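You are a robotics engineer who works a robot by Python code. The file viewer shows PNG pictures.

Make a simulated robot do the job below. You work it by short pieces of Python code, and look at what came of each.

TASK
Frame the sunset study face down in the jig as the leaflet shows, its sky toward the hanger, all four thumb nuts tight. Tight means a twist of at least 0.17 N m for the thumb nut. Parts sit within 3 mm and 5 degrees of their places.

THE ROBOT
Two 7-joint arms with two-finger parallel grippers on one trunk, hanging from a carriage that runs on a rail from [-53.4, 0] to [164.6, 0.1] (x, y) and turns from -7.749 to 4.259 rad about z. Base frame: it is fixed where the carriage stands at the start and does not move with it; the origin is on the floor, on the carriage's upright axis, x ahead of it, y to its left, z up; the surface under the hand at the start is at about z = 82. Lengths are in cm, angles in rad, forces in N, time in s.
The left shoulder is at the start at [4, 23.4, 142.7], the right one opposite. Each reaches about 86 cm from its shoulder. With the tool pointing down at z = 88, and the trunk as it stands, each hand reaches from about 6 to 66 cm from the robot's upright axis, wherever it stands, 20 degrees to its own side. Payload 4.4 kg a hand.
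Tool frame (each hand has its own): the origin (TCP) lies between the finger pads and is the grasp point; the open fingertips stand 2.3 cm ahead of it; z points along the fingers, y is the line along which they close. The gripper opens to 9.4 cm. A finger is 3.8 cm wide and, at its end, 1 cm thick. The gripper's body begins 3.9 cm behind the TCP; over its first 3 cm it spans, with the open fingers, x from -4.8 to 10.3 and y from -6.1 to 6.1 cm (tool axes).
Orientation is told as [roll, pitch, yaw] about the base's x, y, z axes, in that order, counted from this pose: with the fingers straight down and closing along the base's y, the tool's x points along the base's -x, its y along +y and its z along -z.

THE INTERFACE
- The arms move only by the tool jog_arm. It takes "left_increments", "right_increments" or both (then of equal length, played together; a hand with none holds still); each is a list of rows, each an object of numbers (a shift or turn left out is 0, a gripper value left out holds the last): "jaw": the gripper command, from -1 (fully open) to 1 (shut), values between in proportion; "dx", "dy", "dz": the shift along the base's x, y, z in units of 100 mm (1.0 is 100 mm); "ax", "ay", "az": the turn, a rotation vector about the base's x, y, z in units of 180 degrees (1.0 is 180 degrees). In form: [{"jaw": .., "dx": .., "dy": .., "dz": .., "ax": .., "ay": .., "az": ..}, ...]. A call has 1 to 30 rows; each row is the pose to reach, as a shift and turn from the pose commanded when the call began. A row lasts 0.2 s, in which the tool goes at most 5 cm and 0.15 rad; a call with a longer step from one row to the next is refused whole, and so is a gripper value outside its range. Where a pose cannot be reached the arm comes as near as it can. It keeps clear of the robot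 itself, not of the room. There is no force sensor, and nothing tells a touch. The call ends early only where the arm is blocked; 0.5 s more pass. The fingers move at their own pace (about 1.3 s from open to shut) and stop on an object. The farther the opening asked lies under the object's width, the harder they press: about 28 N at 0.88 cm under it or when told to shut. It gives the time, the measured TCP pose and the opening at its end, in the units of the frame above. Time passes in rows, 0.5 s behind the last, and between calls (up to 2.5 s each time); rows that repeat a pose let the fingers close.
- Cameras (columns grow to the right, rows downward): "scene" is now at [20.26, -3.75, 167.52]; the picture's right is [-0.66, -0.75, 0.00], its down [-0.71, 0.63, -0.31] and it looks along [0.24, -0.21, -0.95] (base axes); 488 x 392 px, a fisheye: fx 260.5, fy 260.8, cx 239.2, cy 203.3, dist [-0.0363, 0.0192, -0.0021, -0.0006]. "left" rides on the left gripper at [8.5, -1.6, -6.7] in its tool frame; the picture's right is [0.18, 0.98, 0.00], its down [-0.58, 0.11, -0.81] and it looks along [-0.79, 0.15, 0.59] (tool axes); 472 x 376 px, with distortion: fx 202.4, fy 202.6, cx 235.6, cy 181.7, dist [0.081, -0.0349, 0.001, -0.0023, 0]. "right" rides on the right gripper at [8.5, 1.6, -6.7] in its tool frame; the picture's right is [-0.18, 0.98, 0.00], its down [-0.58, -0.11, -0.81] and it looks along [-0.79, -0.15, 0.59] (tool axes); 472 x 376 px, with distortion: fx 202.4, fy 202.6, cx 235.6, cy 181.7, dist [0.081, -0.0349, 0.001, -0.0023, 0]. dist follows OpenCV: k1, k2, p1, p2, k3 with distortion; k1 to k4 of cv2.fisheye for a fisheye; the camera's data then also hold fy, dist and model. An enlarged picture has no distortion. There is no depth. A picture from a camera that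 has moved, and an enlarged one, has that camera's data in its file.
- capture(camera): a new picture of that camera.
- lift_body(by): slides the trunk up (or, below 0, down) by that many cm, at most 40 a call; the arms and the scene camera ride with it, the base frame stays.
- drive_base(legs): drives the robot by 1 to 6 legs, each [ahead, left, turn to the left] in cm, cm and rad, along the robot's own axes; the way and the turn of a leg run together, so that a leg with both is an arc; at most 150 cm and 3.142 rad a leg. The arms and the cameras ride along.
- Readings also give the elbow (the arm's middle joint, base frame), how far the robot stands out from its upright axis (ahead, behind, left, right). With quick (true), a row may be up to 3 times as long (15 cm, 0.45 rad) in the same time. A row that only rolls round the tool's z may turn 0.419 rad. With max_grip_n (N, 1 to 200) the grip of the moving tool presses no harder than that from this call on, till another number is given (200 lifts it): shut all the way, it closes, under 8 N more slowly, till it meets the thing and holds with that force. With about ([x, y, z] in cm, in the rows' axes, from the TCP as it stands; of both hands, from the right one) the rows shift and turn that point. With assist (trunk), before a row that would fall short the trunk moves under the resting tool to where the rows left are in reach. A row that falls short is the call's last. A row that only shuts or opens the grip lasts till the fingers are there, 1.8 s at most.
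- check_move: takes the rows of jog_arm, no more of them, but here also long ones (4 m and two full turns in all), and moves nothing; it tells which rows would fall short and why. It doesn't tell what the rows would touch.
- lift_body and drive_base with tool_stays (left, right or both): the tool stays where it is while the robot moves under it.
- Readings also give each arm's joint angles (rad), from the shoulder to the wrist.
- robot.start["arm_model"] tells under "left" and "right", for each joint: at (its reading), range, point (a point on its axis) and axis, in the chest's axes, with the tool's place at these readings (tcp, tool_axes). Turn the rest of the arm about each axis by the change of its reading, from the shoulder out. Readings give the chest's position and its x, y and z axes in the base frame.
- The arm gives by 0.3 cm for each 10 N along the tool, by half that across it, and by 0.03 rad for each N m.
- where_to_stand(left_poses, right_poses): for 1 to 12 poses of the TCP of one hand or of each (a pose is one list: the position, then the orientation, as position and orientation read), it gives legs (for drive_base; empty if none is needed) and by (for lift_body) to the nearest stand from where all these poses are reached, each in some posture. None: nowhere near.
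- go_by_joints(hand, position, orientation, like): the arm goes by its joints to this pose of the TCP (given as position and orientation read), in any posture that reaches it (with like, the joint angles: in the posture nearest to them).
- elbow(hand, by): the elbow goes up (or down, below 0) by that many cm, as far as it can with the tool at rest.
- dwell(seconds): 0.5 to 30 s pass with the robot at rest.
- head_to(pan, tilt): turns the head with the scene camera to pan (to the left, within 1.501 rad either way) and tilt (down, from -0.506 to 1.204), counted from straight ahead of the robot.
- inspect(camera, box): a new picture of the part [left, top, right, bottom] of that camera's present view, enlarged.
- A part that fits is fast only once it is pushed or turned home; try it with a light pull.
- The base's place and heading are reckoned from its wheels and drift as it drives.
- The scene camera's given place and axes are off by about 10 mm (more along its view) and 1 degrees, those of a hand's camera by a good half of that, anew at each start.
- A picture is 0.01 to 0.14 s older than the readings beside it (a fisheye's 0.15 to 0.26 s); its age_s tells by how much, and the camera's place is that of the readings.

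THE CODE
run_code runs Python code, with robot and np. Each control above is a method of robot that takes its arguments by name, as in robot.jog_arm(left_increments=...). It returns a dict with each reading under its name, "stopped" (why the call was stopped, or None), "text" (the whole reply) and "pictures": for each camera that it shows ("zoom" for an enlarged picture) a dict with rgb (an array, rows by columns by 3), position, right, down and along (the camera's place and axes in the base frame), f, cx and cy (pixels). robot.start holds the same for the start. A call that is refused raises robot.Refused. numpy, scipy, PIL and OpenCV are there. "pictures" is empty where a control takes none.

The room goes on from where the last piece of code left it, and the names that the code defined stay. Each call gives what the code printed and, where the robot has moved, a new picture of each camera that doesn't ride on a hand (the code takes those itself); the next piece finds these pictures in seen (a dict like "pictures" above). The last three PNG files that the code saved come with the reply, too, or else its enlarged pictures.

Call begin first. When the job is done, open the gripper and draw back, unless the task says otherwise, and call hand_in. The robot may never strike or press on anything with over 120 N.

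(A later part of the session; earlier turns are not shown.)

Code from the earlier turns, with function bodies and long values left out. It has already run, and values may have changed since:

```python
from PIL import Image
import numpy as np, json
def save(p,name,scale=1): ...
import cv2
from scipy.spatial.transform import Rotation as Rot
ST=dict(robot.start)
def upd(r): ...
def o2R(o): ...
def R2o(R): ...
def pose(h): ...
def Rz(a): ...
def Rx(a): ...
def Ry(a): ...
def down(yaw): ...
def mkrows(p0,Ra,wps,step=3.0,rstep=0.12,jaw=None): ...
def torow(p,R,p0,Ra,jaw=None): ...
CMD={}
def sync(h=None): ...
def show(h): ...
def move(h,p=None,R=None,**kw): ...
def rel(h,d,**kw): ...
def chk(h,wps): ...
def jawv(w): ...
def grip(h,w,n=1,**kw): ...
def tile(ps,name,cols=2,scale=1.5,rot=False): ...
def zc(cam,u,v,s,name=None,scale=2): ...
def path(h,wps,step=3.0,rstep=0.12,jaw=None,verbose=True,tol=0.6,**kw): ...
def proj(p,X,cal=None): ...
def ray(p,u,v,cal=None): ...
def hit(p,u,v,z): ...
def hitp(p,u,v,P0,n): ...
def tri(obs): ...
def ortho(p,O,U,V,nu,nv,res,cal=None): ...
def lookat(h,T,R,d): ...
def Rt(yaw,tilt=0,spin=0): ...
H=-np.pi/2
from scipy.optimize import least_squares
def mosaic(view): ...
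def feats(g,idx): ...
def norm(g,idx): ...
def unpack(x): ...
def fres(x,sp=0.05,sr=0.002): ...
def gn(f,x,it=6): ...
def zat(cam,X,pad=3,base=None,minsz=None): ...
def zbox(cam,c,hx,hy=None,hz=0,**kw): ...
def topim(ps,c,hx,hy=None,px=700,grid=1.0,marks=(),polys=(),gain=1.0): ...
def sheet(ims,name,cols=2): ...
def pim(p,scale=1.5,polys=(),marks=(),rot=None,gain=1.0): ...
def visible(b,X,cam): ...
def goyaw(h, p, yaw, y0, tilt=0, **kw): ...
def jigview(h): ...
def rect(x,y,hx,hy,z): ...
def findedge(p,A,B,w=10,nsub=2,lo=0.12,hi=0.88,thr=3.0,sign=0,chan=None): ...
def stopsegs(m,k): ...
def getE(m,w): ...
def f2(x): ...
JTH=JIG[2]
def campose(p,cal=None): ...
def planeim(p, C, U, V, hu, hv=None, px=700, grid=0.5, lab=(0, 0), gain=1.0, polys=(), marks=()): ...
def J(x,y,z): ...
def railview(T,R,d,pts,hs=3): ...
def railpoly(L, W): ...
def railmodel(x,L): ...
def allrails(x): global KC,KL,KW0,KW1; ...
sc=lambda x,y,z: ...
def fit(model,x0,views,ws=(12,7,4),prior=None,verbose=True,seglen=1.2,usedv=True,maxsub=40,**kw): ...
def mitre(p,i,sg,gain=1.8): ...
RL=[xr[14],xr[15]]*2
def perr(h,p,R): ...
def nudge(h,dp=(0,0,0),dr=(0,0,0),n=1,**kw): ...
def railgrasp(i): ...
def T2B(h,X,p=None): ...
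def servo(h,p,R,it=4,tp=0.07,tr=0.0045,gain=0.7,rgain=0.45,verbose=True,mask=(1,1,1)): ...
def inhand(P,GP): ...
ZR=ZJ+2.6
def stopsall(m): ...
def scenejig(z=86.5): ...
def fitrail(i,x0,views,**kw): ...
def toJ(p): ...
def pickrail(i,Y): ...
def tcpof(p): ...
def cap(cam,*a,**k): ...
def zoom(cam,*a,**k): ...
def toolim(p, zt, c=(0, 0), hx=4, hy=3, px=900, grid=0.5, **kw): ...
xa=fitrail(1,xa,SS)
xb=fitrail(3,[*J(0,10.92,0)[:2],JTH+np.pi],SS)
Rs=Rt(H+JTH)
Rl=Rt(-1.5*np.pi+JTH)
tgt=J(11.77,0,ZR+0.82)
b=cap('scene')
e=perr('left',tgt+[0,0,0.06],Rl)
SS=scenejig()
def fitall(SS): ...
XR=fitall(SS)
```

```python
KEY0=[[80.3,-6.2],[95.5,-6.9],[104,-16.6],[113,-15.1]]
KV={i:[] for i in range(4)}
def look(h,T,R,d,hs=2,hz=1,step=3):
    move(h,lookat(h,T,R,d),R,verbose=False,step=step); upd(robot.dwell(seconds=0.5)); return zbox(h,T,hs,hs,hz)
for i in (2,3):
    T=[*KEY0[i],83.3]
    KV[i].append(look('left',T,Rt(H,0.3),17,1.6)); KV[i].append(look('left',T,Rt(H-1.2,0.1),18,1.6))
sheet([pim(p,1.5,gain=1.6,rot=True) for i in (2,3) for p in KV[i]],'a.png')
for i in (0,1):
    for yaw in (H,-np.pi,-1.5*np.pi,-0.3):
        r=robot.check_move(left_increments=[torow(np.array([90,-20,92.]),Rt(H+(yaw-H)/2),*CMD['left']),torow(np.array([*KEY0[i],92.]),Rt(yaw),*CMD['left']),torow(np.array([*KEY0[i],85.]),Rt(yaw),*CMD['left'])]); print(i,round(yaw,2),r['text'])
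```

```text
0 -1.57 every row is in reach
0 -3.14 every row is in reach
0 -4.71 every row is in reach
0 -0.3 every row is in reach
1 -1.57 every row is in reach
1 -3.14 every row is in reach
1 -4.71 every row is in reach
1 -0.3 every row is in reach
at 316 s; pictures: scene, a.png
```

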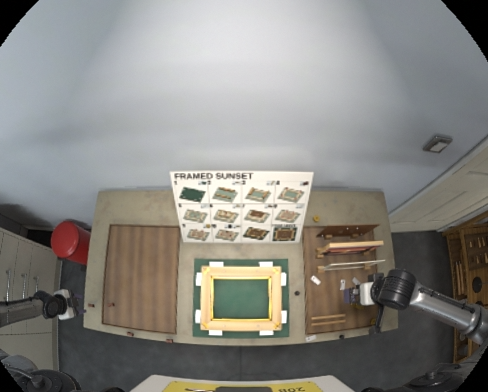

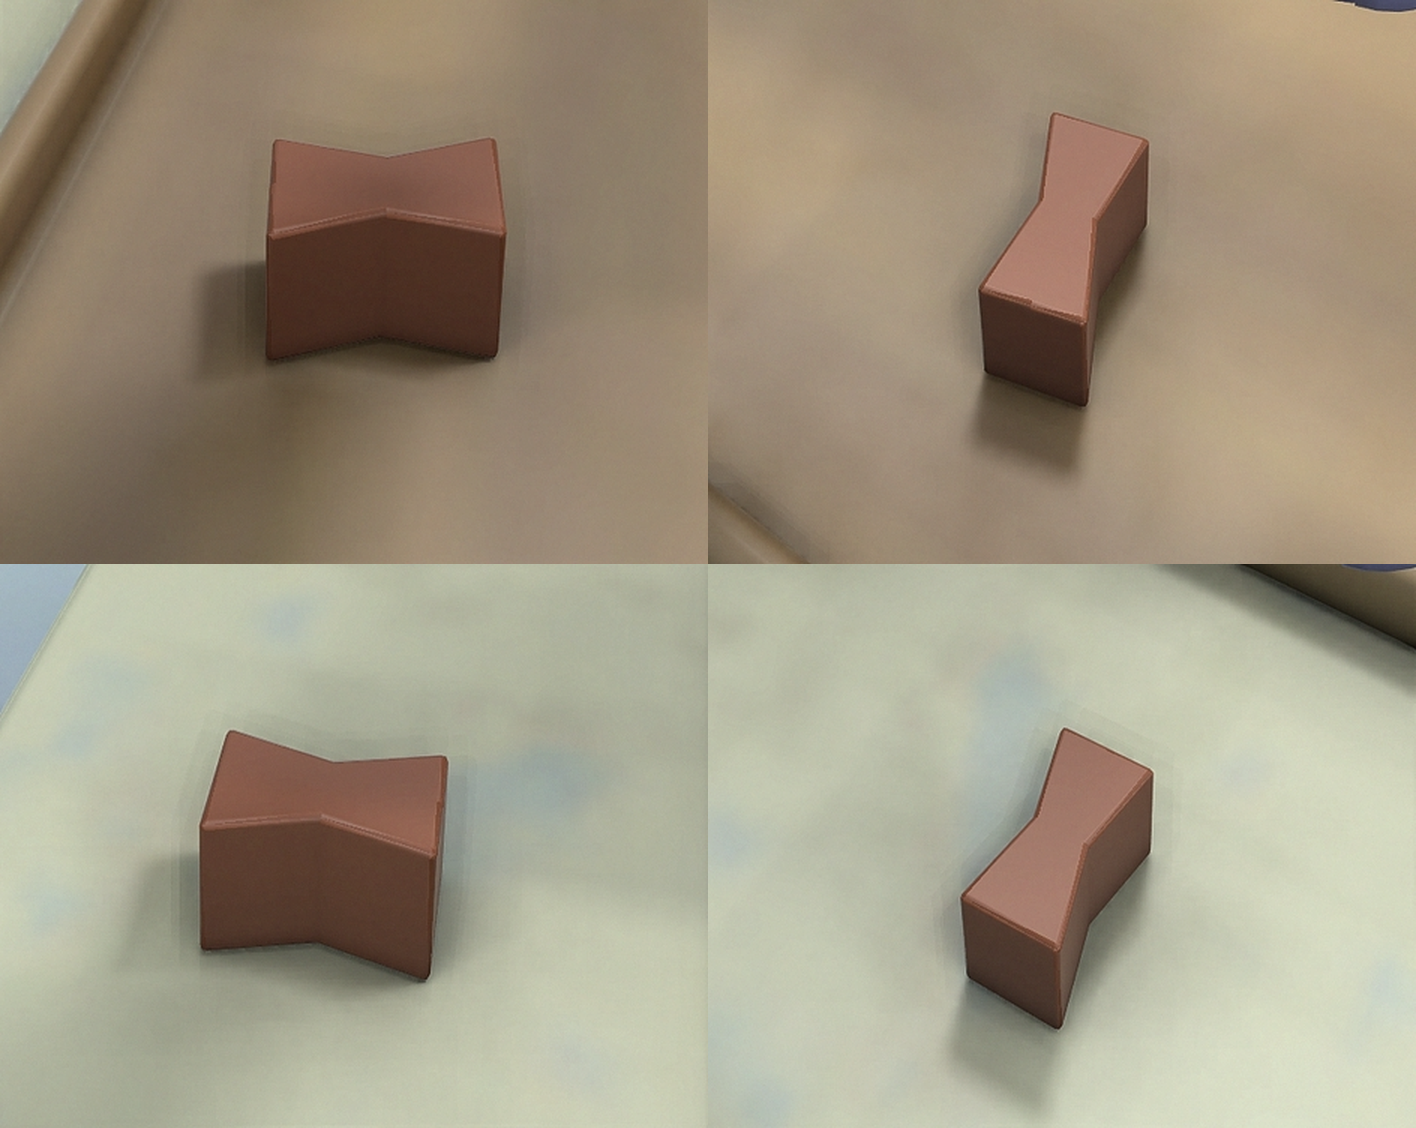

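```python
def px(p,U,V,scale=1.5,rot=True):
    u=(U+.5)/scale-.5; v=(V+.5)/scale-.5
    if rot: u=p['rgb'].shape[1]-1-u; v=p['rgb'].shape[0]-1-v
    return (p,u,v)
a,b=KV[2]
for A,B in [((275,140),(272,289)),((268,236),(378,322)),((495,139),(345,113)),((505,234),(440,143)),((268,358),(378,405))]:
    print(tri([px(a,*A),px(b,*B)]))
KD=np.array([1.04,0.55,0.34,1.7])
def keypoly(d):
    l,w1,w0=d[:3]; return np.array([[l,-w1],[l,w1],[0,w0],[-l,w1],[-l,-w1],[0,-w0]])
def prism(P,R,t,h):
    n=len(P); T=np.c_[P,np.zeros(n)]@R.T+t; B=np.c_[P,-h*np.ones(n)]@R.T+t
    return np.concatenate([np.stack([T,np.roll(T,-1,0)],1),np.stack([B,np.roll(B,-1,0)],1),np.stack([T,B],1)])
def prismvis(SG,p,mode='sil',convex=None):
    n=len(SG)//3; o,_=campose(p); up=SG[2*n,0]-SG[2*n,1]
    nf=[np.cross(SG[k,1]-SG[k,0],up) for k in range(n)]
    fr=[(o-SG[k,0])@nf[k]/np.linalg.norm(nf[k])/np.linalg.norm(o-SG[k,0]) for k in range(n)]
    idx=[k for k in range(n) if fr[k]<0 or mode=='all']+[n+k for k in range(n) if fr[k]>0.12]
    idx+=[2*n+k for k in range(n) if (fr[k]>0)!=(fr[k-1]>0) and (convex is None or k in convex)]
    return idx
def keymodel(x,d=None):
    d=KD if d is None else d
    return prism(keypoly(d),Rz(x[3]),np.array(x[:3]),d[3])
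KEYC=[0,1,3,4]
```

```text
(array([105.08373552, -16.98329336,  84.09893772]), [0.069, 0.069])
(array([104.81491541, -15.86614992,  84.12456207]), [0.059, 0.059])
(array([102.96701339, -17.49625257,  84.07880793]), [0.075, 0.075])
(array([102.71084355, -16.38576856,  84.07309355]), [0.083, 0.083])
(array([104.81757083, -15.87578671,  82.59388821]), [0.067, 0.067])
at 316 s; pictures: none, as the robot has not moved
```

```python
path('left',[([104,-16,97],Rt(H-0.6))],verbose=False)
for i in (1,0):
    T=[*KEY0[i],83.2]
    KV[i].append(look('left',T,Rt(H-1.2,0.0),17,1.6)); KV[i].append(look('left',T,Rt(H,0.0),16,1.6))
    rel('left',[0,-6,1],verbose=False)
KD=np.array([1.085,0.572,0.35,1.5])
def redblob(p):
    im=np.asarray(p['rgb']).astype(float); m=(im[...,0]>1.45*im[...,1])&(im[...,0]>25)&(im[...,2]>0.6*im[...,1])
    n,l,s,c=cv2.connectedComponentsWithStats(cv2.morphologyEx(m.astype(np.uint8),cv2.MORPH_OPEN,np.ones((5,5),np.uint8))); k=1+np.argmax(s[1:,4]); return c[k]
KX={}
for i in range(4):
    X,e=tri([(p,*redblob(p)) for p in KV[i]]); print(i,X.round(2),e)
    KX[i]=np.array([X[0],X[1],X[2]+0.75,[-0.1,-0.13,0.24,0.05][i]])
sheet([pim(p,0.95,gain=1.6,rot=True,polys=keymodel(KX[i])[prismvis(keymodel(KX[i]),p,convex=KEYC)]) for i in range(4) for p in KV[i]],'a.png',4)
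```

```text
0 [80.69 -6.31 82.37] [0.013, 0.013]
1 [95.66 -5.61 85.21] [0.172, 0.172]
2 [104.21 -16.97  82.25] [0.346, 0.346]
3 [113.99 -14.85  83.32] [0.26, 0.26]
at 330 s; pictures: scene, a.png
```

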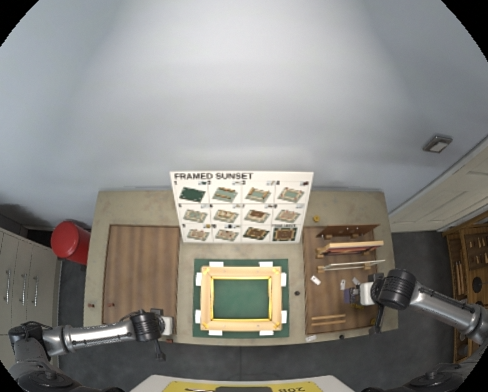

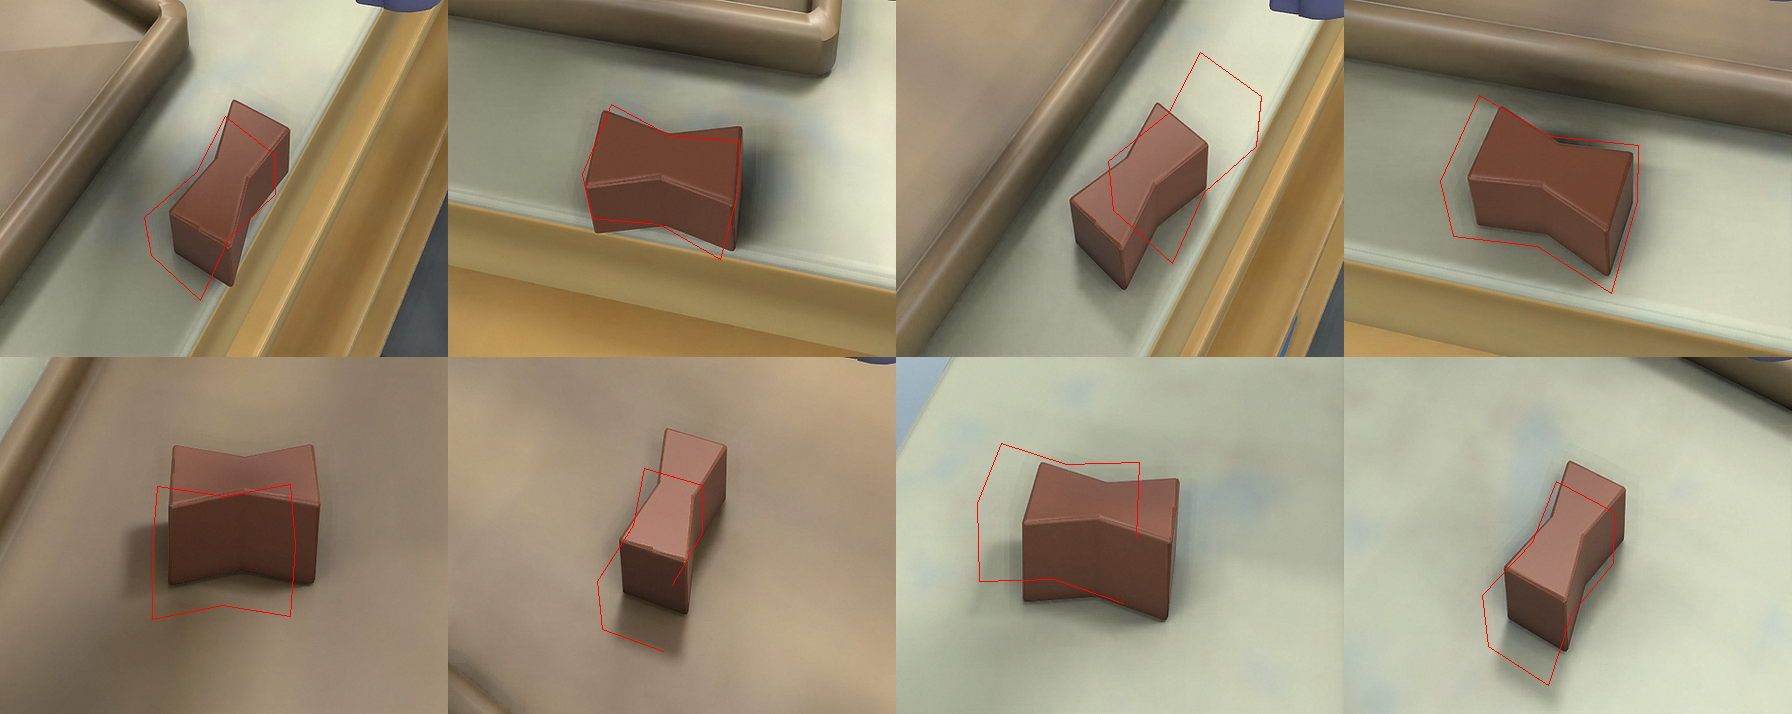

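```python
seed={0:(1,216,155,83.7,0.0),1:(1,208,160,83.7,-0.15),2:(1,229,133,84.1,0.24),3:(1,221,168,83.7,0.07)}
for i,(k,U,V,z,th) in seed.items():
    KX[i]=np.r_[hit(*px(KV[i][k],U,V,0.95),z),th]
def fitkey(x0,views,ws=(20,10,5),prior=(.3,.3,.3,.2),**kw):
    x=np.array(x0)
    for wsx in (ws[:1],ws[1:]):
        x=fit(keymodel,x,[(p,prismvis(keymodel(x),p,convex=KEYC)) for p in views],ws=wsx,prior=prior,seglen=0.4,verbose=len(wsx)>1,**kw)
    return x
for i in range(4): KX[i]=fitkey(KX[i],KV[i])
def km(x): return np.concatenate([keymodel(x[4*i:4*i+4],x[16:]) for i in range(4)])
vs=[(p,[18*i+k for k in prismvis(keymodel(KX[i]),p,convex=KEYC)]) for i in range(4) for p in KV[i]]
xk=fit(km,np.r_[np.concatenate([KX[i] for i in range(4)]),KD],vs,ws=(6,4),prior=[.3,.3,.3,.1]*4+[.1]*4,seglen=0.4)
KD=xk[16:]; KX={i:xk[4*i:4*i+4] for i in range(4)}
sheet([pim(p,0.95,gain=1.6,rot=True,polys=keymodel(KX[i])[prismvis(keymodel(KX[i]),p,convex=KEYC)]) for i in range(4) for p in KV[i]],'a.png',4)
```

```text
fit n 49 med 0.36 p90 0.68 [80.522 -6.027 83.722  0.065]
fit n 52 med 0.3 p90 0.67 [95.782 -6.519 83.817 -0.161]
fit n 42 med 0.67 p90 1.81 [103.951 -16.507  84.347   0.243]
fit n 49 med 0.23 p90 0.63 [113.355 -14.91   83.831   0.079]
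fit n 188 med 0.27 p90 0.68 [ 80.521  -6.038  83.721   0.064  95.78   -6.524  83.832  -0.162 103.944 -16.529  84.325   0.238 113.348 -14.953  83.787   0.073   1.08    0.571   0.33
   1.571]
at 330 s; pictures: a.png
```

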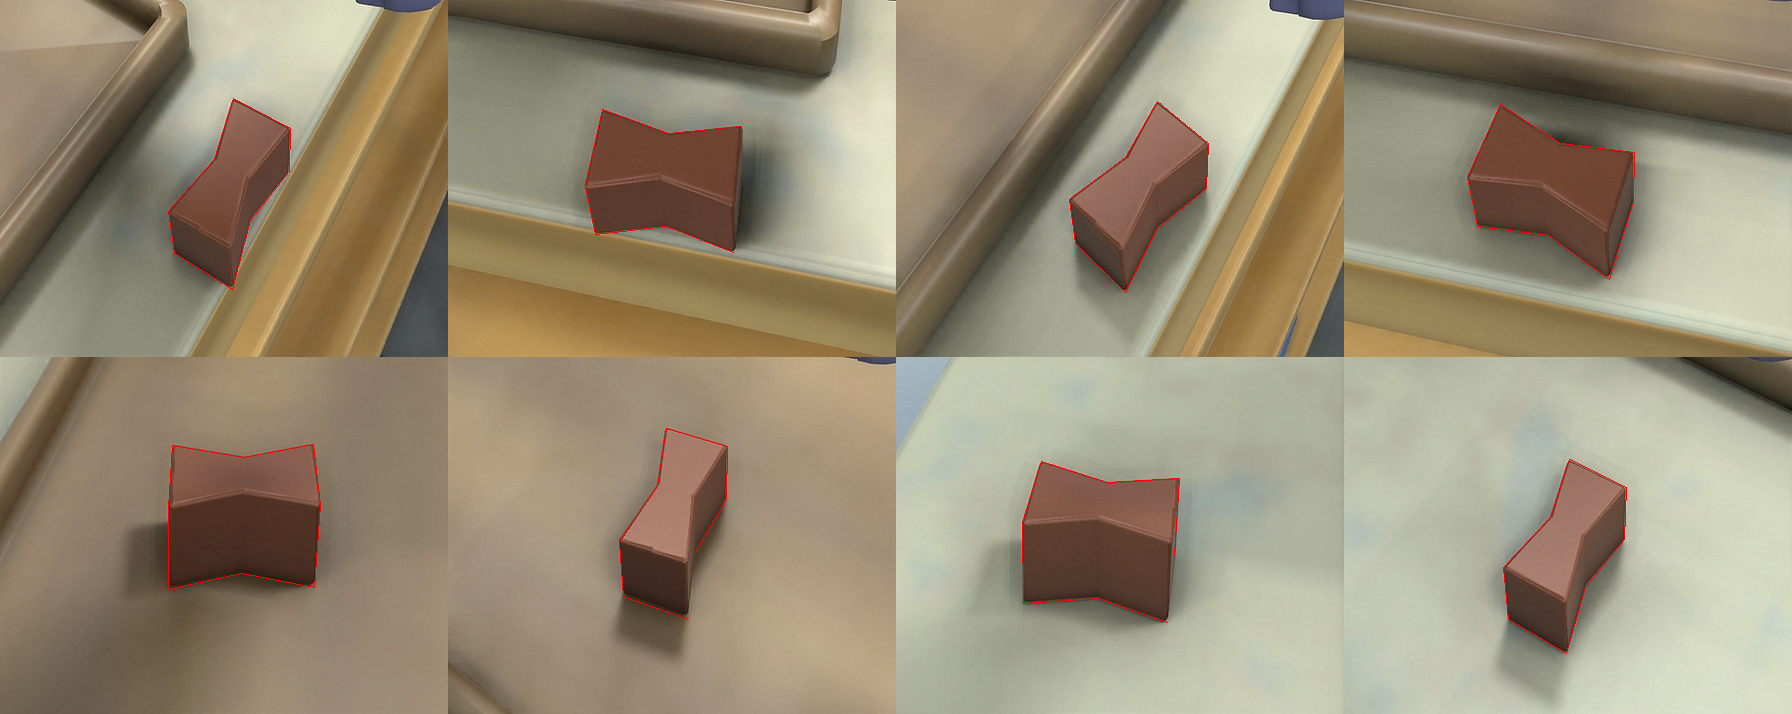

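```python
TIP=2.15
def pickkey(i,off=0.0,depth=0.62):
    k=KX[i]; R=Rt(H+k[3]); g=np.array([k[0],k[1],k[2]-depth+TIP])+R[:,0]*off
    move('left',g+[0,0,5],R,verbose=False); grip('left',3.6)
    move('left',g+[0,0,1.2],R,step=1.5,verbose=False); servo('left',g+[0,0,1.2],R,it=2)
    rel('left',[0,0,-1.2],step=0.6,verbose=False); servo('left',g,R)
    grip('left',2.5); grip('left',1.1,n=2); GP=pose('left')
    rel('left',[0,0,1.0],step=0.5,verbose=False); rel('left',[0,0,4],step=2)
    return np.r_[GP[1].T@(k[:3]-GP[0]),0,0,0]
RK0=np.array([[0,1,0],[1,0,0],[0,0,-1.]])  # key axes in the tool frame
def keyhand(x,tcp):
    o,R=tcp; return prism(keypoly(KD),R@Rot.from_rotvec(x[3:6]).as_matrix()@RK0,o+R@x[:3],KD[3])
def handzoom(h,c,s=1.6,hz=1.2):
    b=cap(h); o,R=b['tcp']
    return zat(h,[o+R@(np.array(c)+[a*s,bb*s,d*hz]) for a in(-1,1) for bb in(-1,1) for d in(-1,1)],base=b)
def fitkeyhand(x0):
    z=handzoom('left',x0[:3]+[0,0,0.8]); tcp=z['tcp']; x=np.array(x0,float); x[1]=0
    x=fit(lambda x:keyhand(x,tcp),x,[(z,[1,2,4,5,7,8])],ws=(14,8,4),prior=[.2,.05,.1,.02,.05,.02],usedv=False,seglen=0.3)
    return x,z
xh=pickkey(0); print(xh.round(2))
xh,z=fitkeyhand(xh)
sheet([pim(z,1.7,gain=2,rot=True),pim(z,1.7,gain=2,rot=True,polys=keyhand(xh,z['tcp']))],'a.png')
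```

```text
left grip 3.56 None
left at [80.55 -5.99 86.44] err [-0.03 -0.05  0.01] [-0.0023  0.0039 -0.0002] bias [ 0.19  0.03 -0.17]
left at [80.55 -6.05 85.25] err [-0.03  0.01  0.  ] [-0.0014  0.0059 -0.0022] bias [ 0.06  0.18 -0.2 ]
left grip 2.43 None
left grip 2.08 None
left p [80.77 -5.96 90.09] o [-0.003  0.003 -1.506] w 2.08 q [-0.2   0.95 -1.26  2.06  0.06 -1.1   1.43] t 341.1
[-0.05  0.09  1.39  0.    0.    0.  ]
fit n 22 med 0.24 p90 1.46 [ 0.014  0.006  1.46  -0.006 -0.023  0.   ]
at 341 s; pictures: scene, a.png
```

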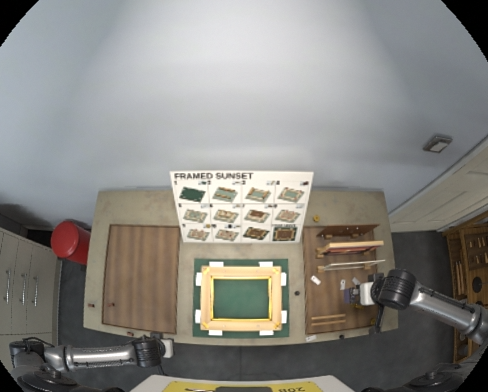

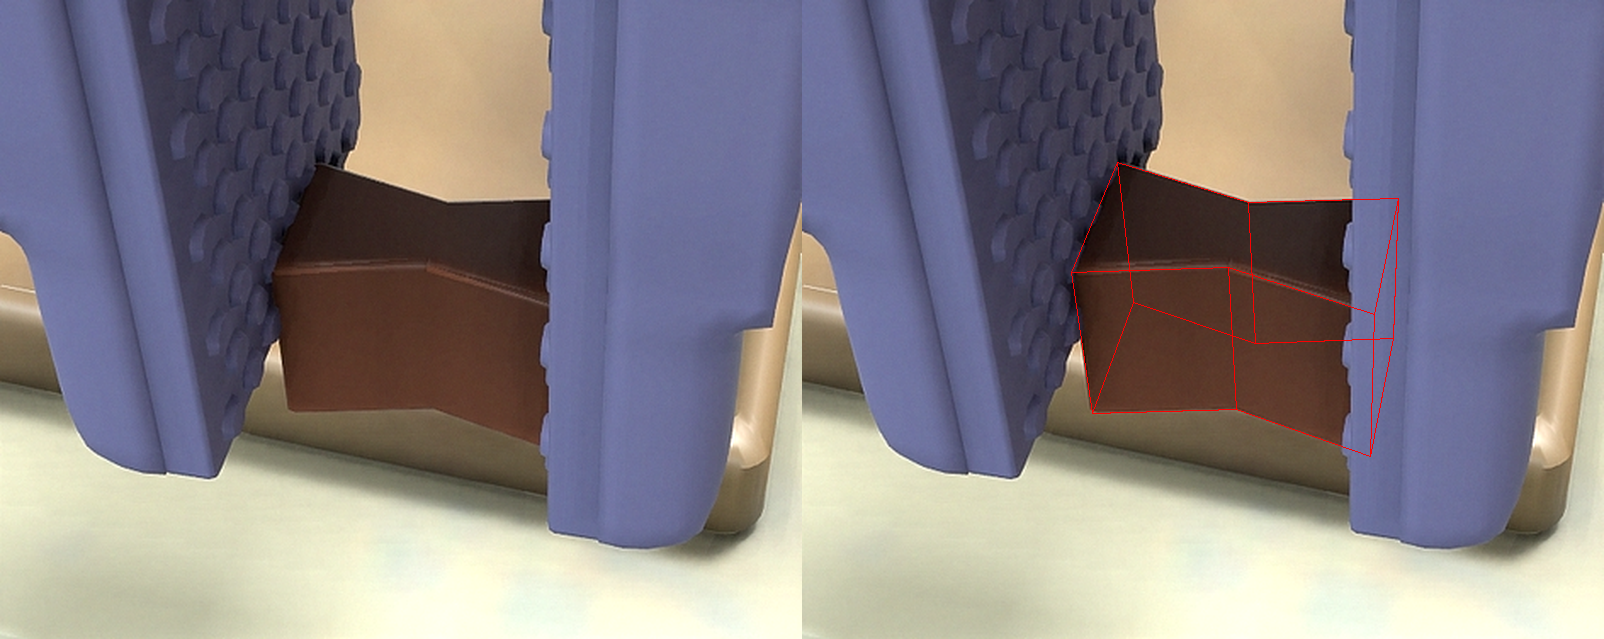

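```python
def railsegs(): return np.concatenate([railmodel([*x,ZR,3.292],RL[i]) for i,x in zip((1,3,2,0),XR)])
def pocket(sx,sy):
    c=J(sx*11.755,sy*9.255,ZR); SG=railsegs()
    ks=[k for k in range(48) if k%12 in (2,8) and np.linalg.norm(SG[k].mean(0)-c)<1.5]
    a,b=SG[ks[0]].mean(0),SG[ks[1]].mean(0)
    idx=[k+d for k in ks for d in(-1,0,1)]
    return (a+b)/2,idx,np.linalg.norm(a-b),np.arctan2(*(a-b)[[1,0]])
for s in [(1,1),(1,-1),(-1,1),(-1,-1)]: print(s,toJ(pocket(*s)[0]).round(3),pocket(*s)[2:])
def keyfoot(xh): return xh[:3]+Rot.from_rotvec(xh[3:6]).apply([0,0,KD[3]])
def keycheck(s,xh,ws=(12,6,4)):
    c,idx,_,_=pocket(*s); b=cap('left'); z=zbox('left',c+[0,0,0.4],2.0,2.0,0.8,base=b); SG=railsegs(); tcp=z['tcp']; o,R=tcp
    # only pocket edges not hidden by the key or the fingers
    vis=[]
    K=keyhand(xh,tcp); hull=cv2.convexHull(proj(z,K[:,0]).astype(np.float32))
    for k in idx:
        m=SG[k].mean(0); mt=R.T@(m-o)
        if cv2.pointPolygonTest(hull,tuple(map(float,proj(z,m))),True)<-8: vis.append(k)
    fit(lambda x:SG,[0.],[(z,vis)],prior=[1],ws=ws,seglen=0.3,verbose=False)
    dv=z['dv']; Rd=Rot.from_rotvec(dv[3:]).as_matrix(); o2,R2=o+dv[:3],Rd@R
    foot=o2+R2@keyfoot(xh); e=c-foot
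    print('vis',len(vis),'dv',dv.round(3),'foot->pocket',e.round(3))
    K=keyhand(xh,(o2,R2)); Kp=K[6:12,0].copy(); Kp[:,2]=ZR
    return e,sheetim([pim(z,1.6,gain=1.3,rot=True),pim(z,1.6,gain=1.3,rot=True,polys=list(SG[idx])+list(K[6:12]),marks=Kp)])
def sheetim(ims):
    T=Image.new('RGB',(sum(i.width for i in ims),max(i.height for i in ims))); x=0
    for i in ims: T.paste(i,(x,0)); x+=i.width
    return T
def keyhover(s,psi,xh,hgt=0.9):
    c=pocket(*s)[0]; R=Rt(psi+JTH); t=c+[0,0,hgt]-R@keyfoot(xh)
    move('left',t+[0,0,4],R,verbose=False); move('left',t,R,step=1.5,verbose=False); servo('left',t,R,it=3); return t,R
path('left',[([78,-13,95],Rt(-2))],verbose=False)
s=(1,1); t,R=keyhover(s,-0.75*np.pi,xh)
e,im=keycheck(s,xh); im.save('a.png')
```

```text
(1, 1) [11.702  9.271] (np.float64(2.2441206443662884), np.float64(2.339970788675965))
(1, -1) [11.807 -9.256] (np.float64(2.275639943357147), np.float64(-2.321558240656608))
(-1, 1) [-11.776   9.209] (np.float64(2.3524025132459925), np.float64(0.8231161637055807))
(-1, -1) [-11.692  -9.32 ] (np.float64(2.266825461681506), np.float64(-0.7555589603641939))
left at [ 67.36 -12.93  90.41] err [-0.02 -0.09  0.05] [-0.0021  0.0007  0.0011] bias [ 0.11  0.14 -0.03]
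vis 4 dv [ 0.067  0.071 -0.07   0.    -0.     0.   ] foot->pocket [ 0.06  -0.09  -0.819]
at 347 s; pictures: scene, a.png
```

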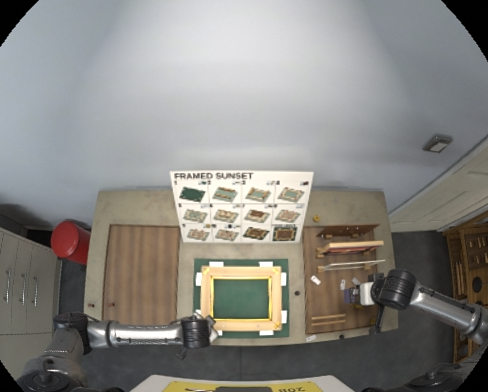

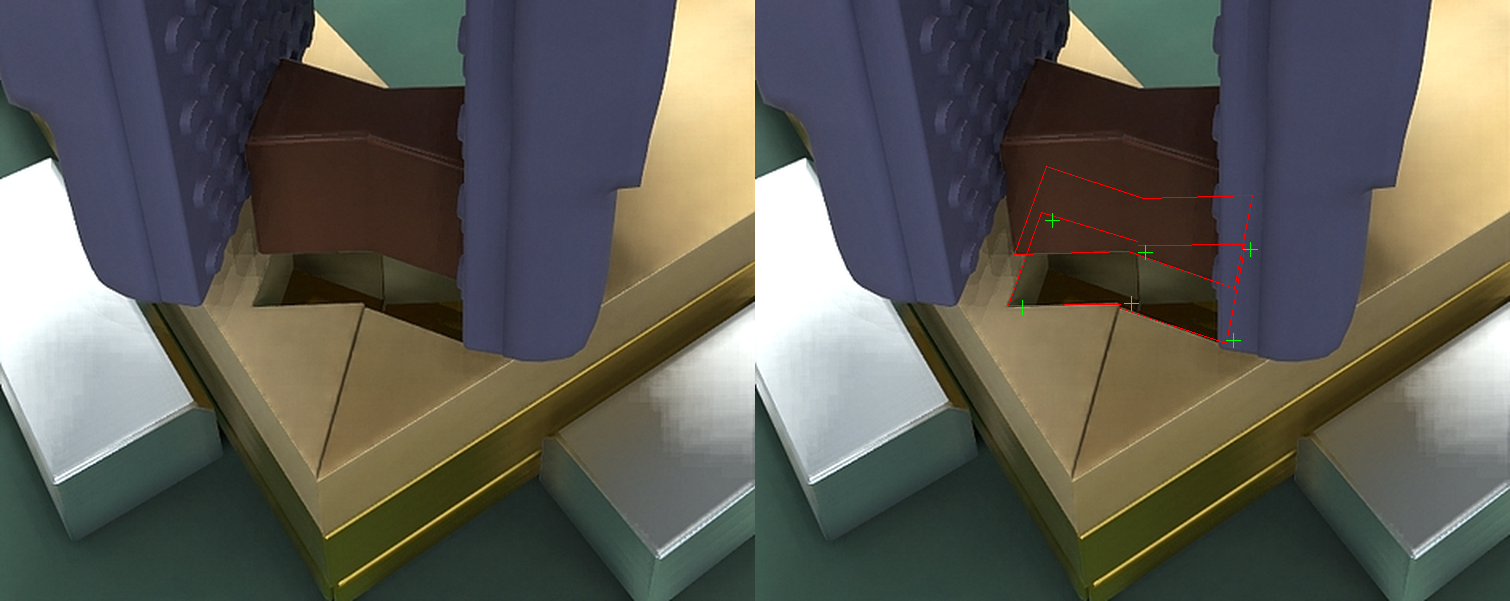

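```python
def hidden(p,X,w,zt=TIP):
    # is X hidden by the fingers (boxes in the tool frame)?
    o,R=p['tcp']; c,_=campose(p); a=R.T@(c-o); b=R.T@(np.array(X)-o); P=a+np.linspace(0,1,80)[:,None]*(b-a)
    f=(np.abs(P[:,0])<2.15)&(np.abs(P[:,1])>w/2-0.15)&(np.abs(P[:,1])<w/2+1.6)&(P[:,2]<zt+0.2)
    body=(P[:,0]<2.9)&(P[:,0]>-4.8)&(np.abs(P[:,1])<6.1)&(P[:,2]<-3.2)
    return bool(f.any() or body.any())
def chop(SG,L=0.8):
    out=[]
    for A,B in SG:
        n=max(1,int(round(np.linalg.norm(B-A)/L))); out+=[[A+(B-A)*i/n,A+(B-A)*(i+1)/n] for i in range(n)]
    return np.array(out)
def register(h,zs,SG,hulls=(),ws=(12,6,3),verbose=False):
    w=ST[h+'_grip_width']; vs=[]
    for z in zs:
        Ht,Wd=z['rgb'].shape[:2]; HH=[cv2.convexHull(proj(z,P).astype(np.float32)) for P in hulls]; idx=[]; o,R=campose(z)
        for k,(A,B) in enumerate(SG):
            if (A-o)@R[:,2]<1: continue
            q=proj(z,np.array([A,B]))
            if q.min()<8 or q[:,0].max()>Wd-8 or q[:,1].max()>Ht-8: continue
            m=(A+B)/2
            if any(hidden(z,X,w) for X in (A*.8+B*.2,A*.2+B*.8)): continue
            if any(cv2.pointPolygonTest(hh,tuple(map(float,proj(z,m))),True)>-7 for hh in HH): continue
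            idx.append(k)
        vs.append((z,idx))
    fit(lambda x:SG,[0.],vs,prior=[1],ws=ws,seglen=0.4,verbose=verbose)
    z=zs[0]; dv=z['dv']; o,R=z['tcp']
    return (o+dv[:3],Rot.from_rotvec(dv[3:]).as_matrix()@R),vs
def framesegs(pockets=True):
    SG=railsegs(); ks=[k for k in range(48) if k%12 in ((1,2,3,5,7,8,9,11) if pockets else (5,11))]
    return chop(SG[ks])
def keycheck(s,xh,show=True):
    c,idx,_,_=pocket(*s); b=cap('left'); z=zbox('left',c+[0,0,0.4],1.8,1.8,0.8,base=b); z2=zoom('left',[110,0,390,223]); SG=framesegs()
    (o2,R2),vs=register('left',[z,z2],SG,[keyhand(xh,z['tcp'])[:,0]],verbose=True)
    foot=o2+R2@keyfoot(xh); e=c-foot
    print('dv',z['dv'].round(3),'vis-read',(o2-pose('left')[0]).round(2),'foot->pocket',e.round(3))
    K=keyhand(xh,(o2,R2)); Kp=K[6:12,0].copy(); Kp[:,2]=ZR
    return e,sheetim([pim(z,1.6,gain=1.3,rot=True,polys=list(SG[vs[0][1]]),marks=Kp),pim(z2,1.6,gain=1.3,rot=True,polys=list(SG[vs[1][1]]))])
nudge('left',[0.05,-0.08,-0.5],n=2)
e,im=keycheck(s,xh); im.save('a.png')
```

```text
fit n 45 med 0.17 p90 0.6 [0.]
dv [ 0.031  0.071 -0.094  0.     0.001  0.001] vis-read [0.07 0.02 0.08] foot->pocket [-0.045  0.005 -0.346]
at 347 s; pictures: scene, a.png
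```

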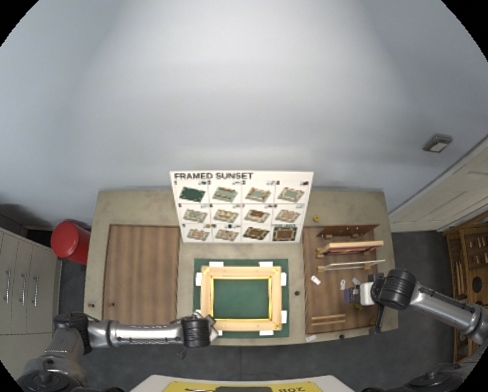

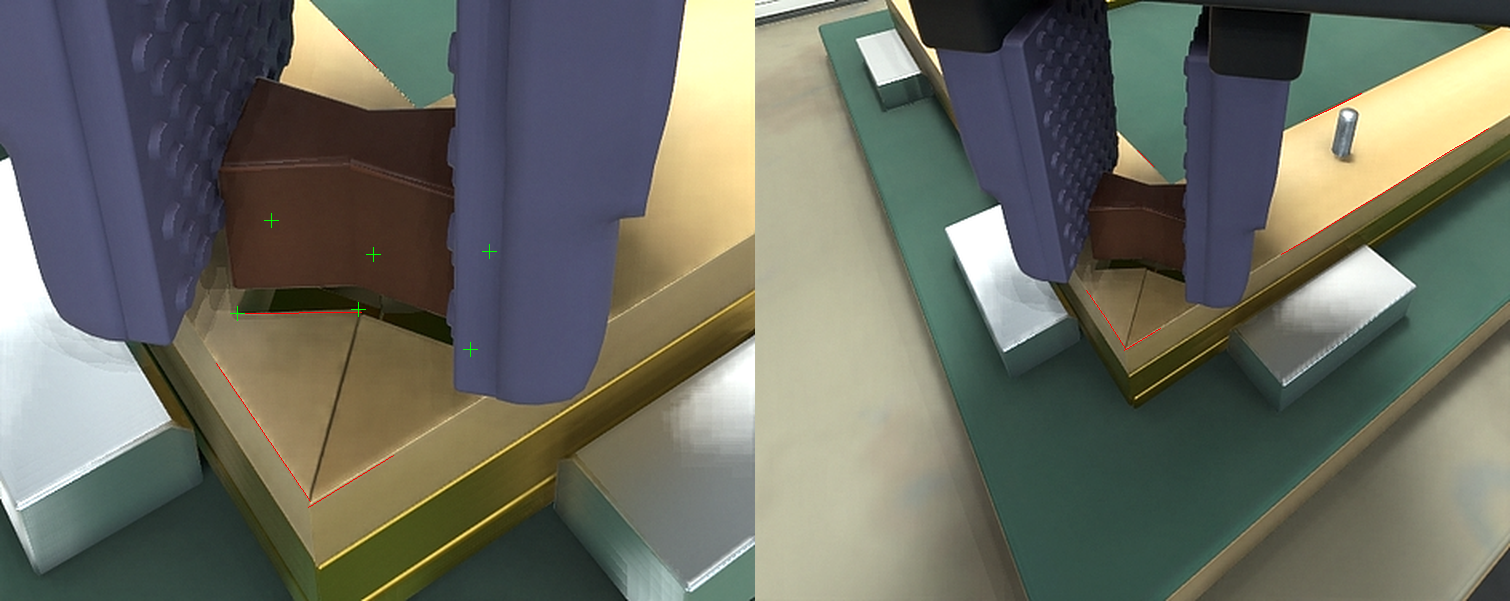

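```python
nudge('left',[-0.035,-0.01,-0.2],n=1)
e,im=keycheck(s,xh)
nudge('left',[e[0]*0.7,e[1]*0.7,e[2]-0.3],n=2); show('left')
e,im2=keycheck(s,xh); sheet([im,im2],'a.png',1)
```

```text
fit n 36 med 0.09 p90 0.39 [0.]
dv [-0.125 -0.046  0.058 -0.     0.001  0.001] vis-read [-0.19 -0.05  0.09] foot->pocket [ 0.134 -0.02  -0.235]
left p [ 67.42 -13.05  89.45] o [ 0.    -0.001 -2.352] w 2.08 q [ 0.15  0.62 -1.49  1.95  0.2  -1.35  0.68] t 348.4
fit n 34 med 0.23 p90 1.14 [0.]
dv [ 0.007  0.045  0.024 -0.     0.     0.   ] vis-read [ 0.03 -0.05  0.05] foot->pocket [-0.106  0.073  0.056]
at 348 s; pictures: scene, a.png
```

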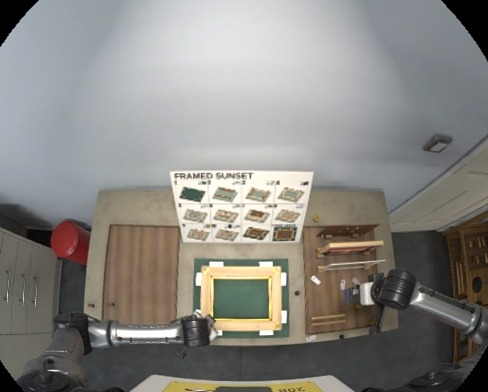

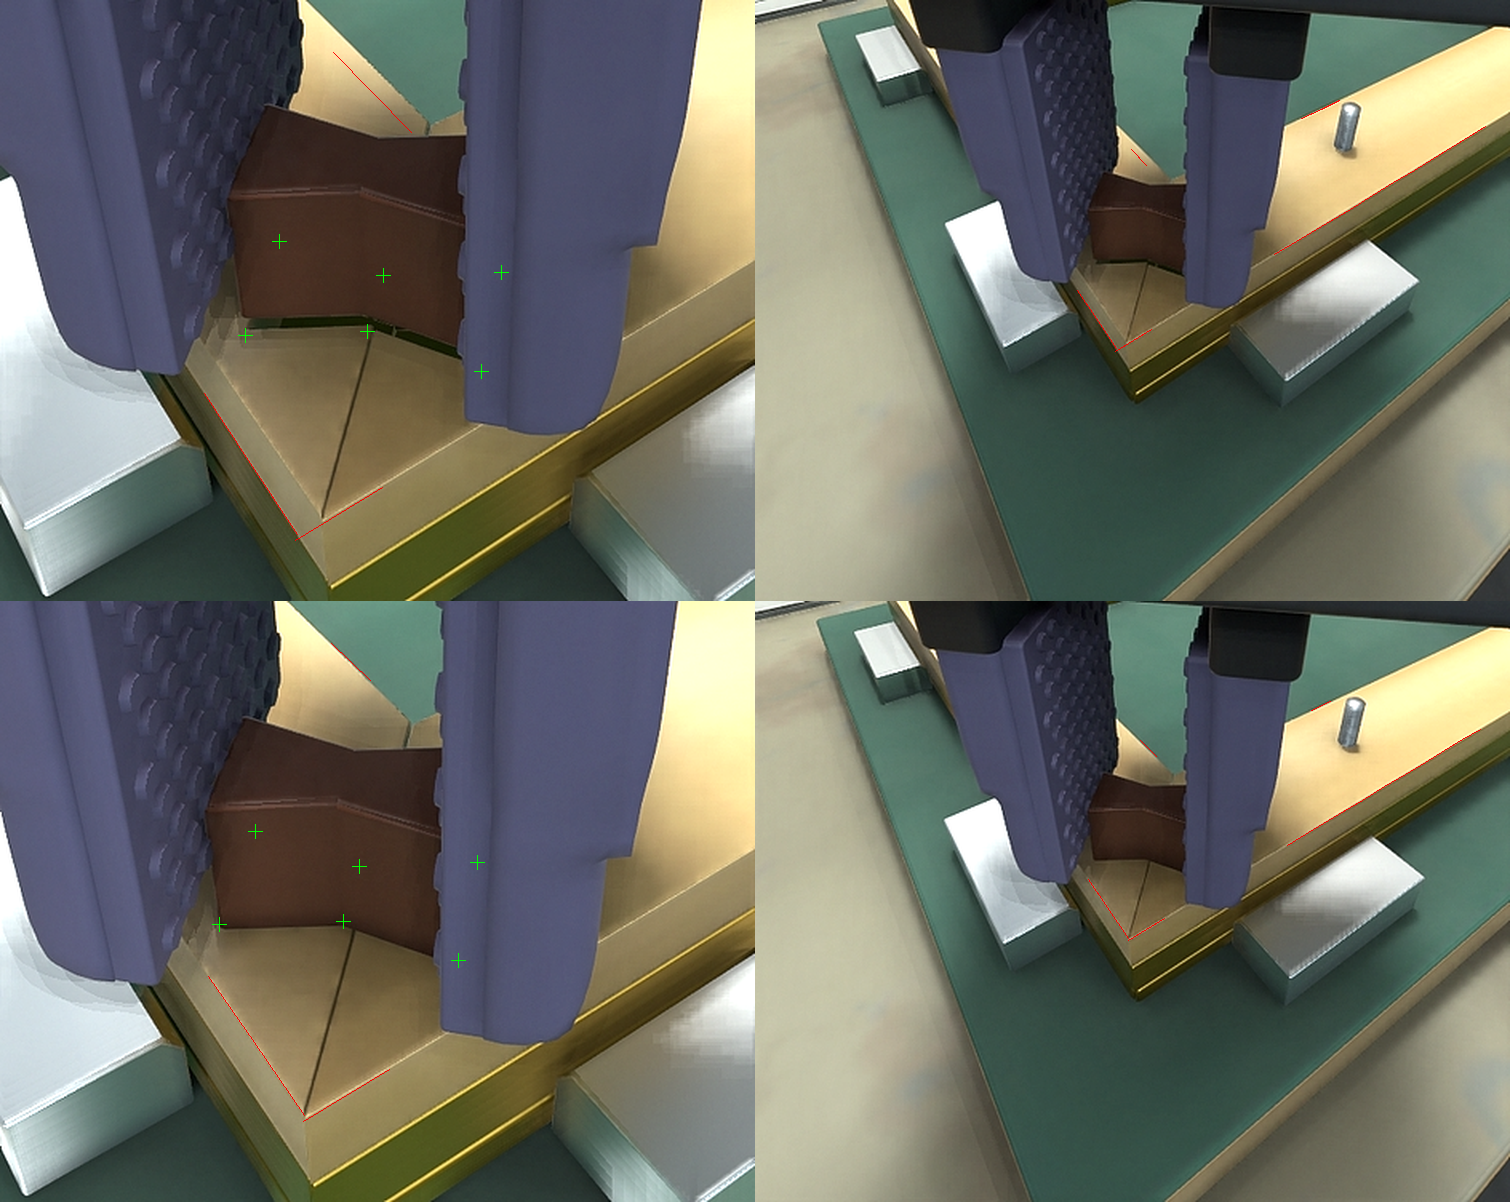

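```python
nudge('left',[0,0,0.17]); nudge('left',[-0.1,0.06,0],n=2); show('left')
e,im=keycheck(s,xh)
nudge('left',[0,0,-0.3],n=2); show('left')
e,im2=keycheck(s,xh); sheet([im,im2],'a.png',1)
```

```text
left p [ 67.44 -13.03  89.46] o [ 0.002 -0.003 -2.352] w 2.08 q [ 0.14  0.62 -1.49  1.96  0.2  -1.35  0.68] t 349.3
fit n 38 med 0.15 p90 0.95 [0.]
dv [ 0.018  0.049  0.04  -0.     0.    -0.   ] vis-read [ 0.05 -0.05  0.07] foot->pocket [-0.139  0.061  0.026]
left p [ 67.43 -13.03  89.45] o [ 0.002 -0.001 -2.352] w 2.08 q [ 0.16  0.62 -1.5   1.95  0.2  -1.35  0.69] t 349.8
fit n 36 med 0.24 p90 1.15 [0.]
dv [ 0.011  0.041  0.03  -0.     0.     0.   ] vis-read [ 0.03 -0.06  0.06] foot->pocket [-0.117  0.067  0.052]
at 350 s; pictures: scene, a.png
```

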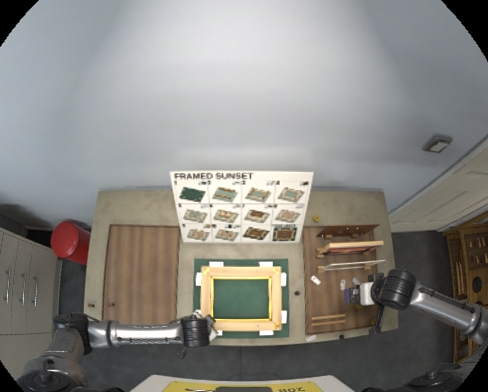

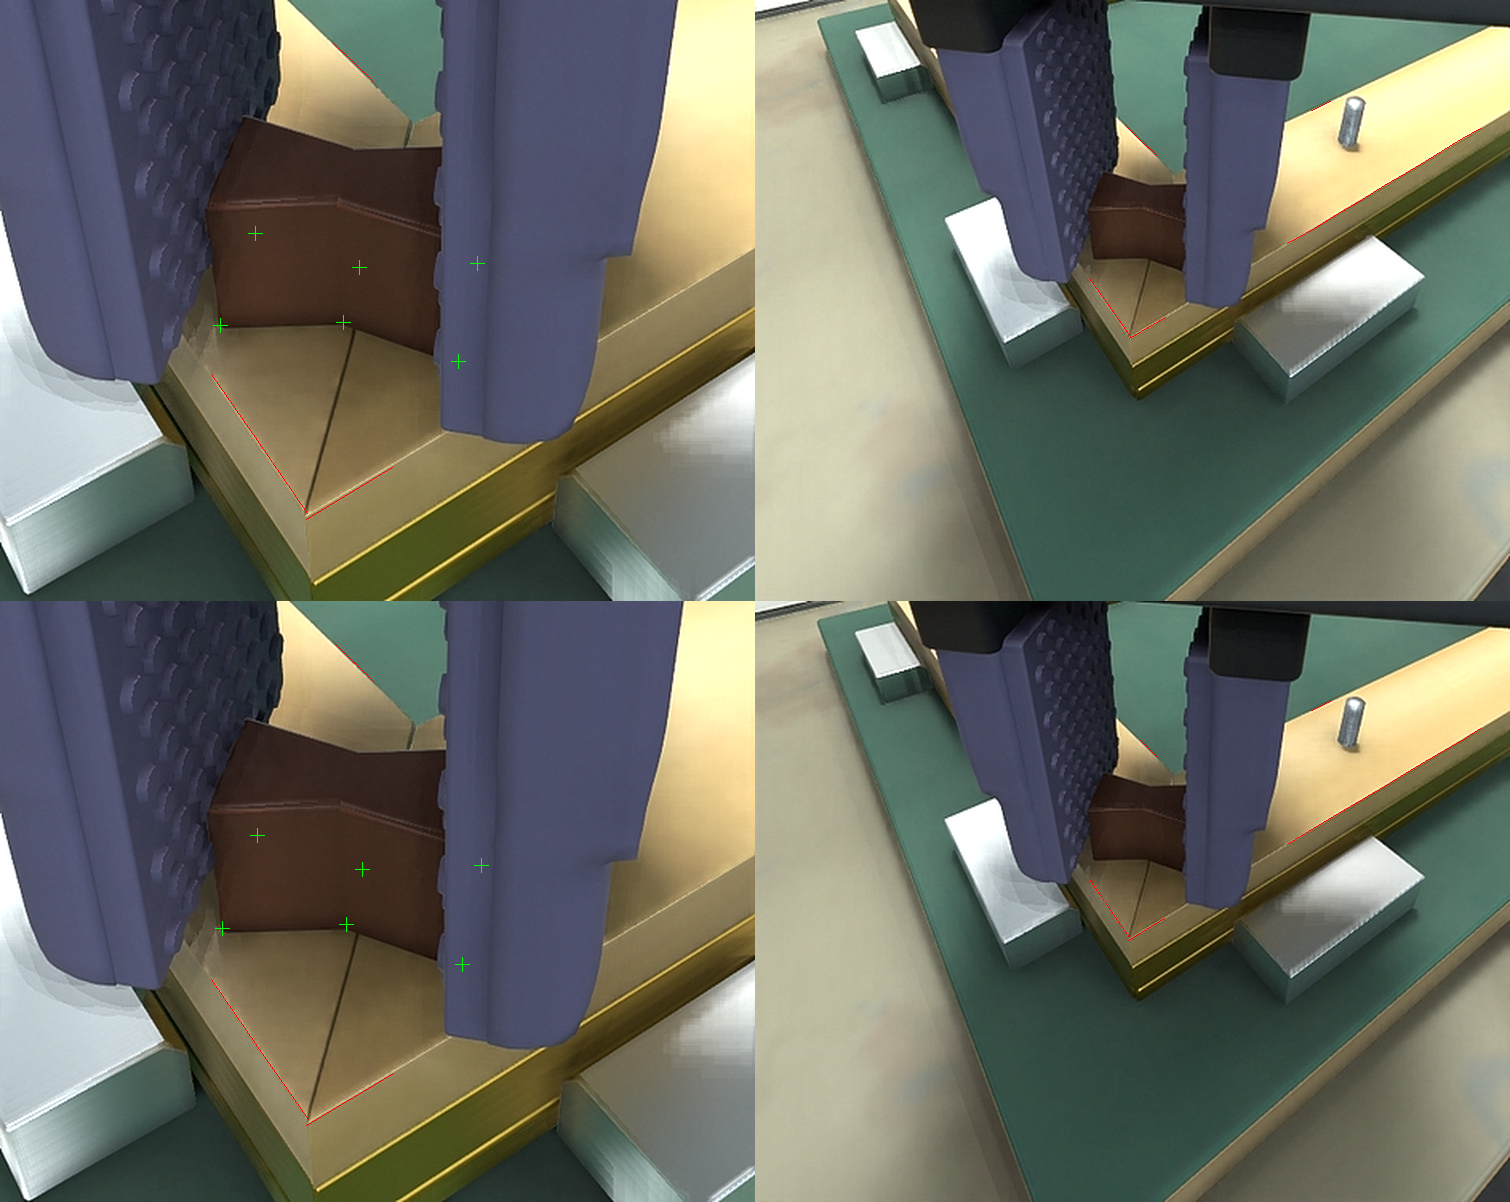

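```python
def gradim(z):
    if '_gr' not in z:
        im=np.log(cv2.GaussianBlur(np.asarray(z['rgb']).astype(np.float32),(0,0),1.2)+15)
        z['_gr']=(cv2.Sobel(im,cv2.CV_32F,1,0,ksize=3)/8,cv2.Sobel(im,cv2.CV_32F,0,1,ksize=3)/8)
    return z['_gr']
def score(vs,SG,D,capv=0.04):
    # D: (m,3) shifts of the model
    tot=np.zeros(len(D)); 
    for z,idx in vs:
        if not len(idx): continue
        gx,gy=gradim(z); S=SG[idx]; X=(S[:,None,0]+np.array([.15,.38,.62,.85])[None,:,None]*(S[:,None,1]-S[:,None,0])).reshape(-1,3)
        t=proj(z,S[:,1])-proj(z,S[:,0]); n=np.repeat(np.c_[-t[:,1],t[:,0]]/np.linalg.norm(t,axis=1)[:,None],4,0)
        q=proj(z,X[None]+D[:,None]).astype(np.float32)
        g=cv2.remap(gx,q[...,0],q[...,1],cv2.INTER_LINEAR)*n[None,:,0,None]+cv2.remap(gy,q[...,0],q[...,1],cv2.INTER_LINEAR)*n[None,:,1,None]
        g=np.sqrt((g**2).mean(-1)); tot+=np.tanh(g/capv).sum(1)
    return tot
def visidx(h,z,SG,hulls=()):
    w=ST[h+'_grip_width'] if h!='scene' else 0
    Ht,Wd=z['rgb'].shape[:2]; HH=[cv2.convexHull(proj(z,P).astype(np.float32)) for P in hulls]; idx=[]; o,R=campose(z)
    for k,(A,B) in enumerate(SG):
        if (A-o)@R[:,2]<1: continue
        q=proj(z,np.array([A,B]))
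        if q.min()<8 or q[:,0].max()>Wd-8 or q[:,1].max()>Ht-8: continue
        if h!='scene' and any(hidden(z,X,w) for X in (A*.8+B*.2,A*.2+B*.8)): continue
        if any(cv2.pointPolygonTest(hh,tuple(map(float,(q[0]+q[1])/2)),True)>-7 for hh in HH): continue
        idx.append(k)
    return idx
def fit(model,x0,views,ws=(12,7,4),prior=None,verbose=True,seglen=1.2,usedv=True,maxsub=40,dv0=None,**kw):
    x=np.array(x0,float); nx=len(x); x00=x.copy()
    views=[(v,None) if isinstance(v,dict) else v for v in views]
    keys=[]
    for p,_ in views:
        k=(p['cam'],tuple(np.round(p['position'],2)),tuple(np.round(p['along'],4)))
        if k not in keys: keys.append(k)
        p['_g']=keys.index(k)
    x=np.r_[x,np.tile(np.zeros(6) if dv0 is None else dv0,len(keys) if usedv else 0)]
    def setdv(x):
        if usedv:
            for p,_ in views: p['dv']=x[nx+6*p['_g']:nx+6*p['_g']+6].copy()
    for w in ws:
        setdv(x); SG=model(x[:nx]); Es=[]
        for p,idx in views:
            L=[]
            for k in (range(len(SG)) if idx is None else idx):
                ln=np.linalg.norm(SG[k][0]-SG[k][1]); e=min(0.12,0.25/ln)
                for s,q,n,g in findedge(p,SG[k][0],SG[k][1],w=w if p['cam']!='scene' else max(2.5,w/2.5),nsub=int(np.clip(round(ln/seglen),1,maxsub)),lo=e,hi=1-e,**kw): L.append((k,s,q,n))
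            if L: Es.append((p,*[np.array([l[i] for l in L]) for i in range(4)]))
        if not Es: print('NO EDGES'); return x[:nx]
        def f(x):
            setdv(x); SG=model(x[:nx]); r=[]
            for p,k,s,q,n in Es:
                X=SG[k,0]+s[:,None]*(SG[k,1]-SG[k,0]); r.append(((proj(p,X)-q)*n).sum(1)*(2.0 if p['cam']=='scene' else 1))
            r=np.concatenate(r); cs=max(1.5,w/2.5); r=np.sign(r)*cs*np.sqrt(np.log1p((r/cs)**2))
            r=[r]
            if prior is not None: r.append((x[:nx]-x00)/np.array(prior))
            if usedv: r.append((x[nx:].reshape(-1,6)/[.06,.06,.06,.0012,.0012,.0012]).ravel())
            return np.concatenate(r)
        sol=least_squares(f,x,x_scale='jac',max_nfev=25); x=sol.x
    setdv(x); n=sum(len(e[1]) for e in Es)
    if verbose: print('fit n',n,'med',np.median(np.abs(sol.fun[:n])).round(2),'p90',np.percentile(np.abs(sol.fun[:n]),90).round(2),x[:nx].round(3))
    return x[:nx]
def register(h,zs,SG,hulls=(),ws=(4,3),verbose=False):
    for z in zs: z.pop('dv',None)
    vs=[(z,visidx(h,z,SG,hulls)) for z in zs]
    g=np.arange(-0.3,0.301,0.025); D=np.array([[a,b,c] for a in g for b in g for c in (-.1,0,.1)])
    sc=score(vs,SG,D); sc=sc/sc.max()-0.004*((D/0.07)**2).sum(1); d=D[np.argmax(sc)]
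    fit(lambda x:SG,[0.],vs,prior=[1],ws=ws,seglen=0.4,verbose=verbose,dv0=np.r_[-d,0,0,0],thr=1.5)
    z=zs[0]; dv=z['dv']
    if h=='scene': return None,vs
    o,R=z['tcp']
    return (o+dv[:3],Rot.from_rotvec(dv[3:]).as_matrix()@R),vs
def framesegs(pockets=True,stops=True):
    SG=railsegs(); ks=[k for k in range(48) if k%12 in (range(12) if pockets else (5,11))]
    return chop(SG[ks],0.6)
nudge('left',[0,0,0.65],n=2); show('left')
e,im=keycheck(s,xh); im.save('a.png')
```

```text
left p [ 67.48 -12.98  89.82] o [ 0.002  0.    -2.352] w 2.08 q [ 0.16  0.62 -1.5   1.96  0.2  -1.36  0.69] t 350.6
fit n 58 med 0.2 p90 0.73 [0.]
dv [-0.151  0.012  0.038  0.     0.001  0.001] vis-read [-0.03 -0.02  0.04] foot->pocket [-0.117 -0.028 -0.296]
at 351 s; pictures: scene, a.png
```

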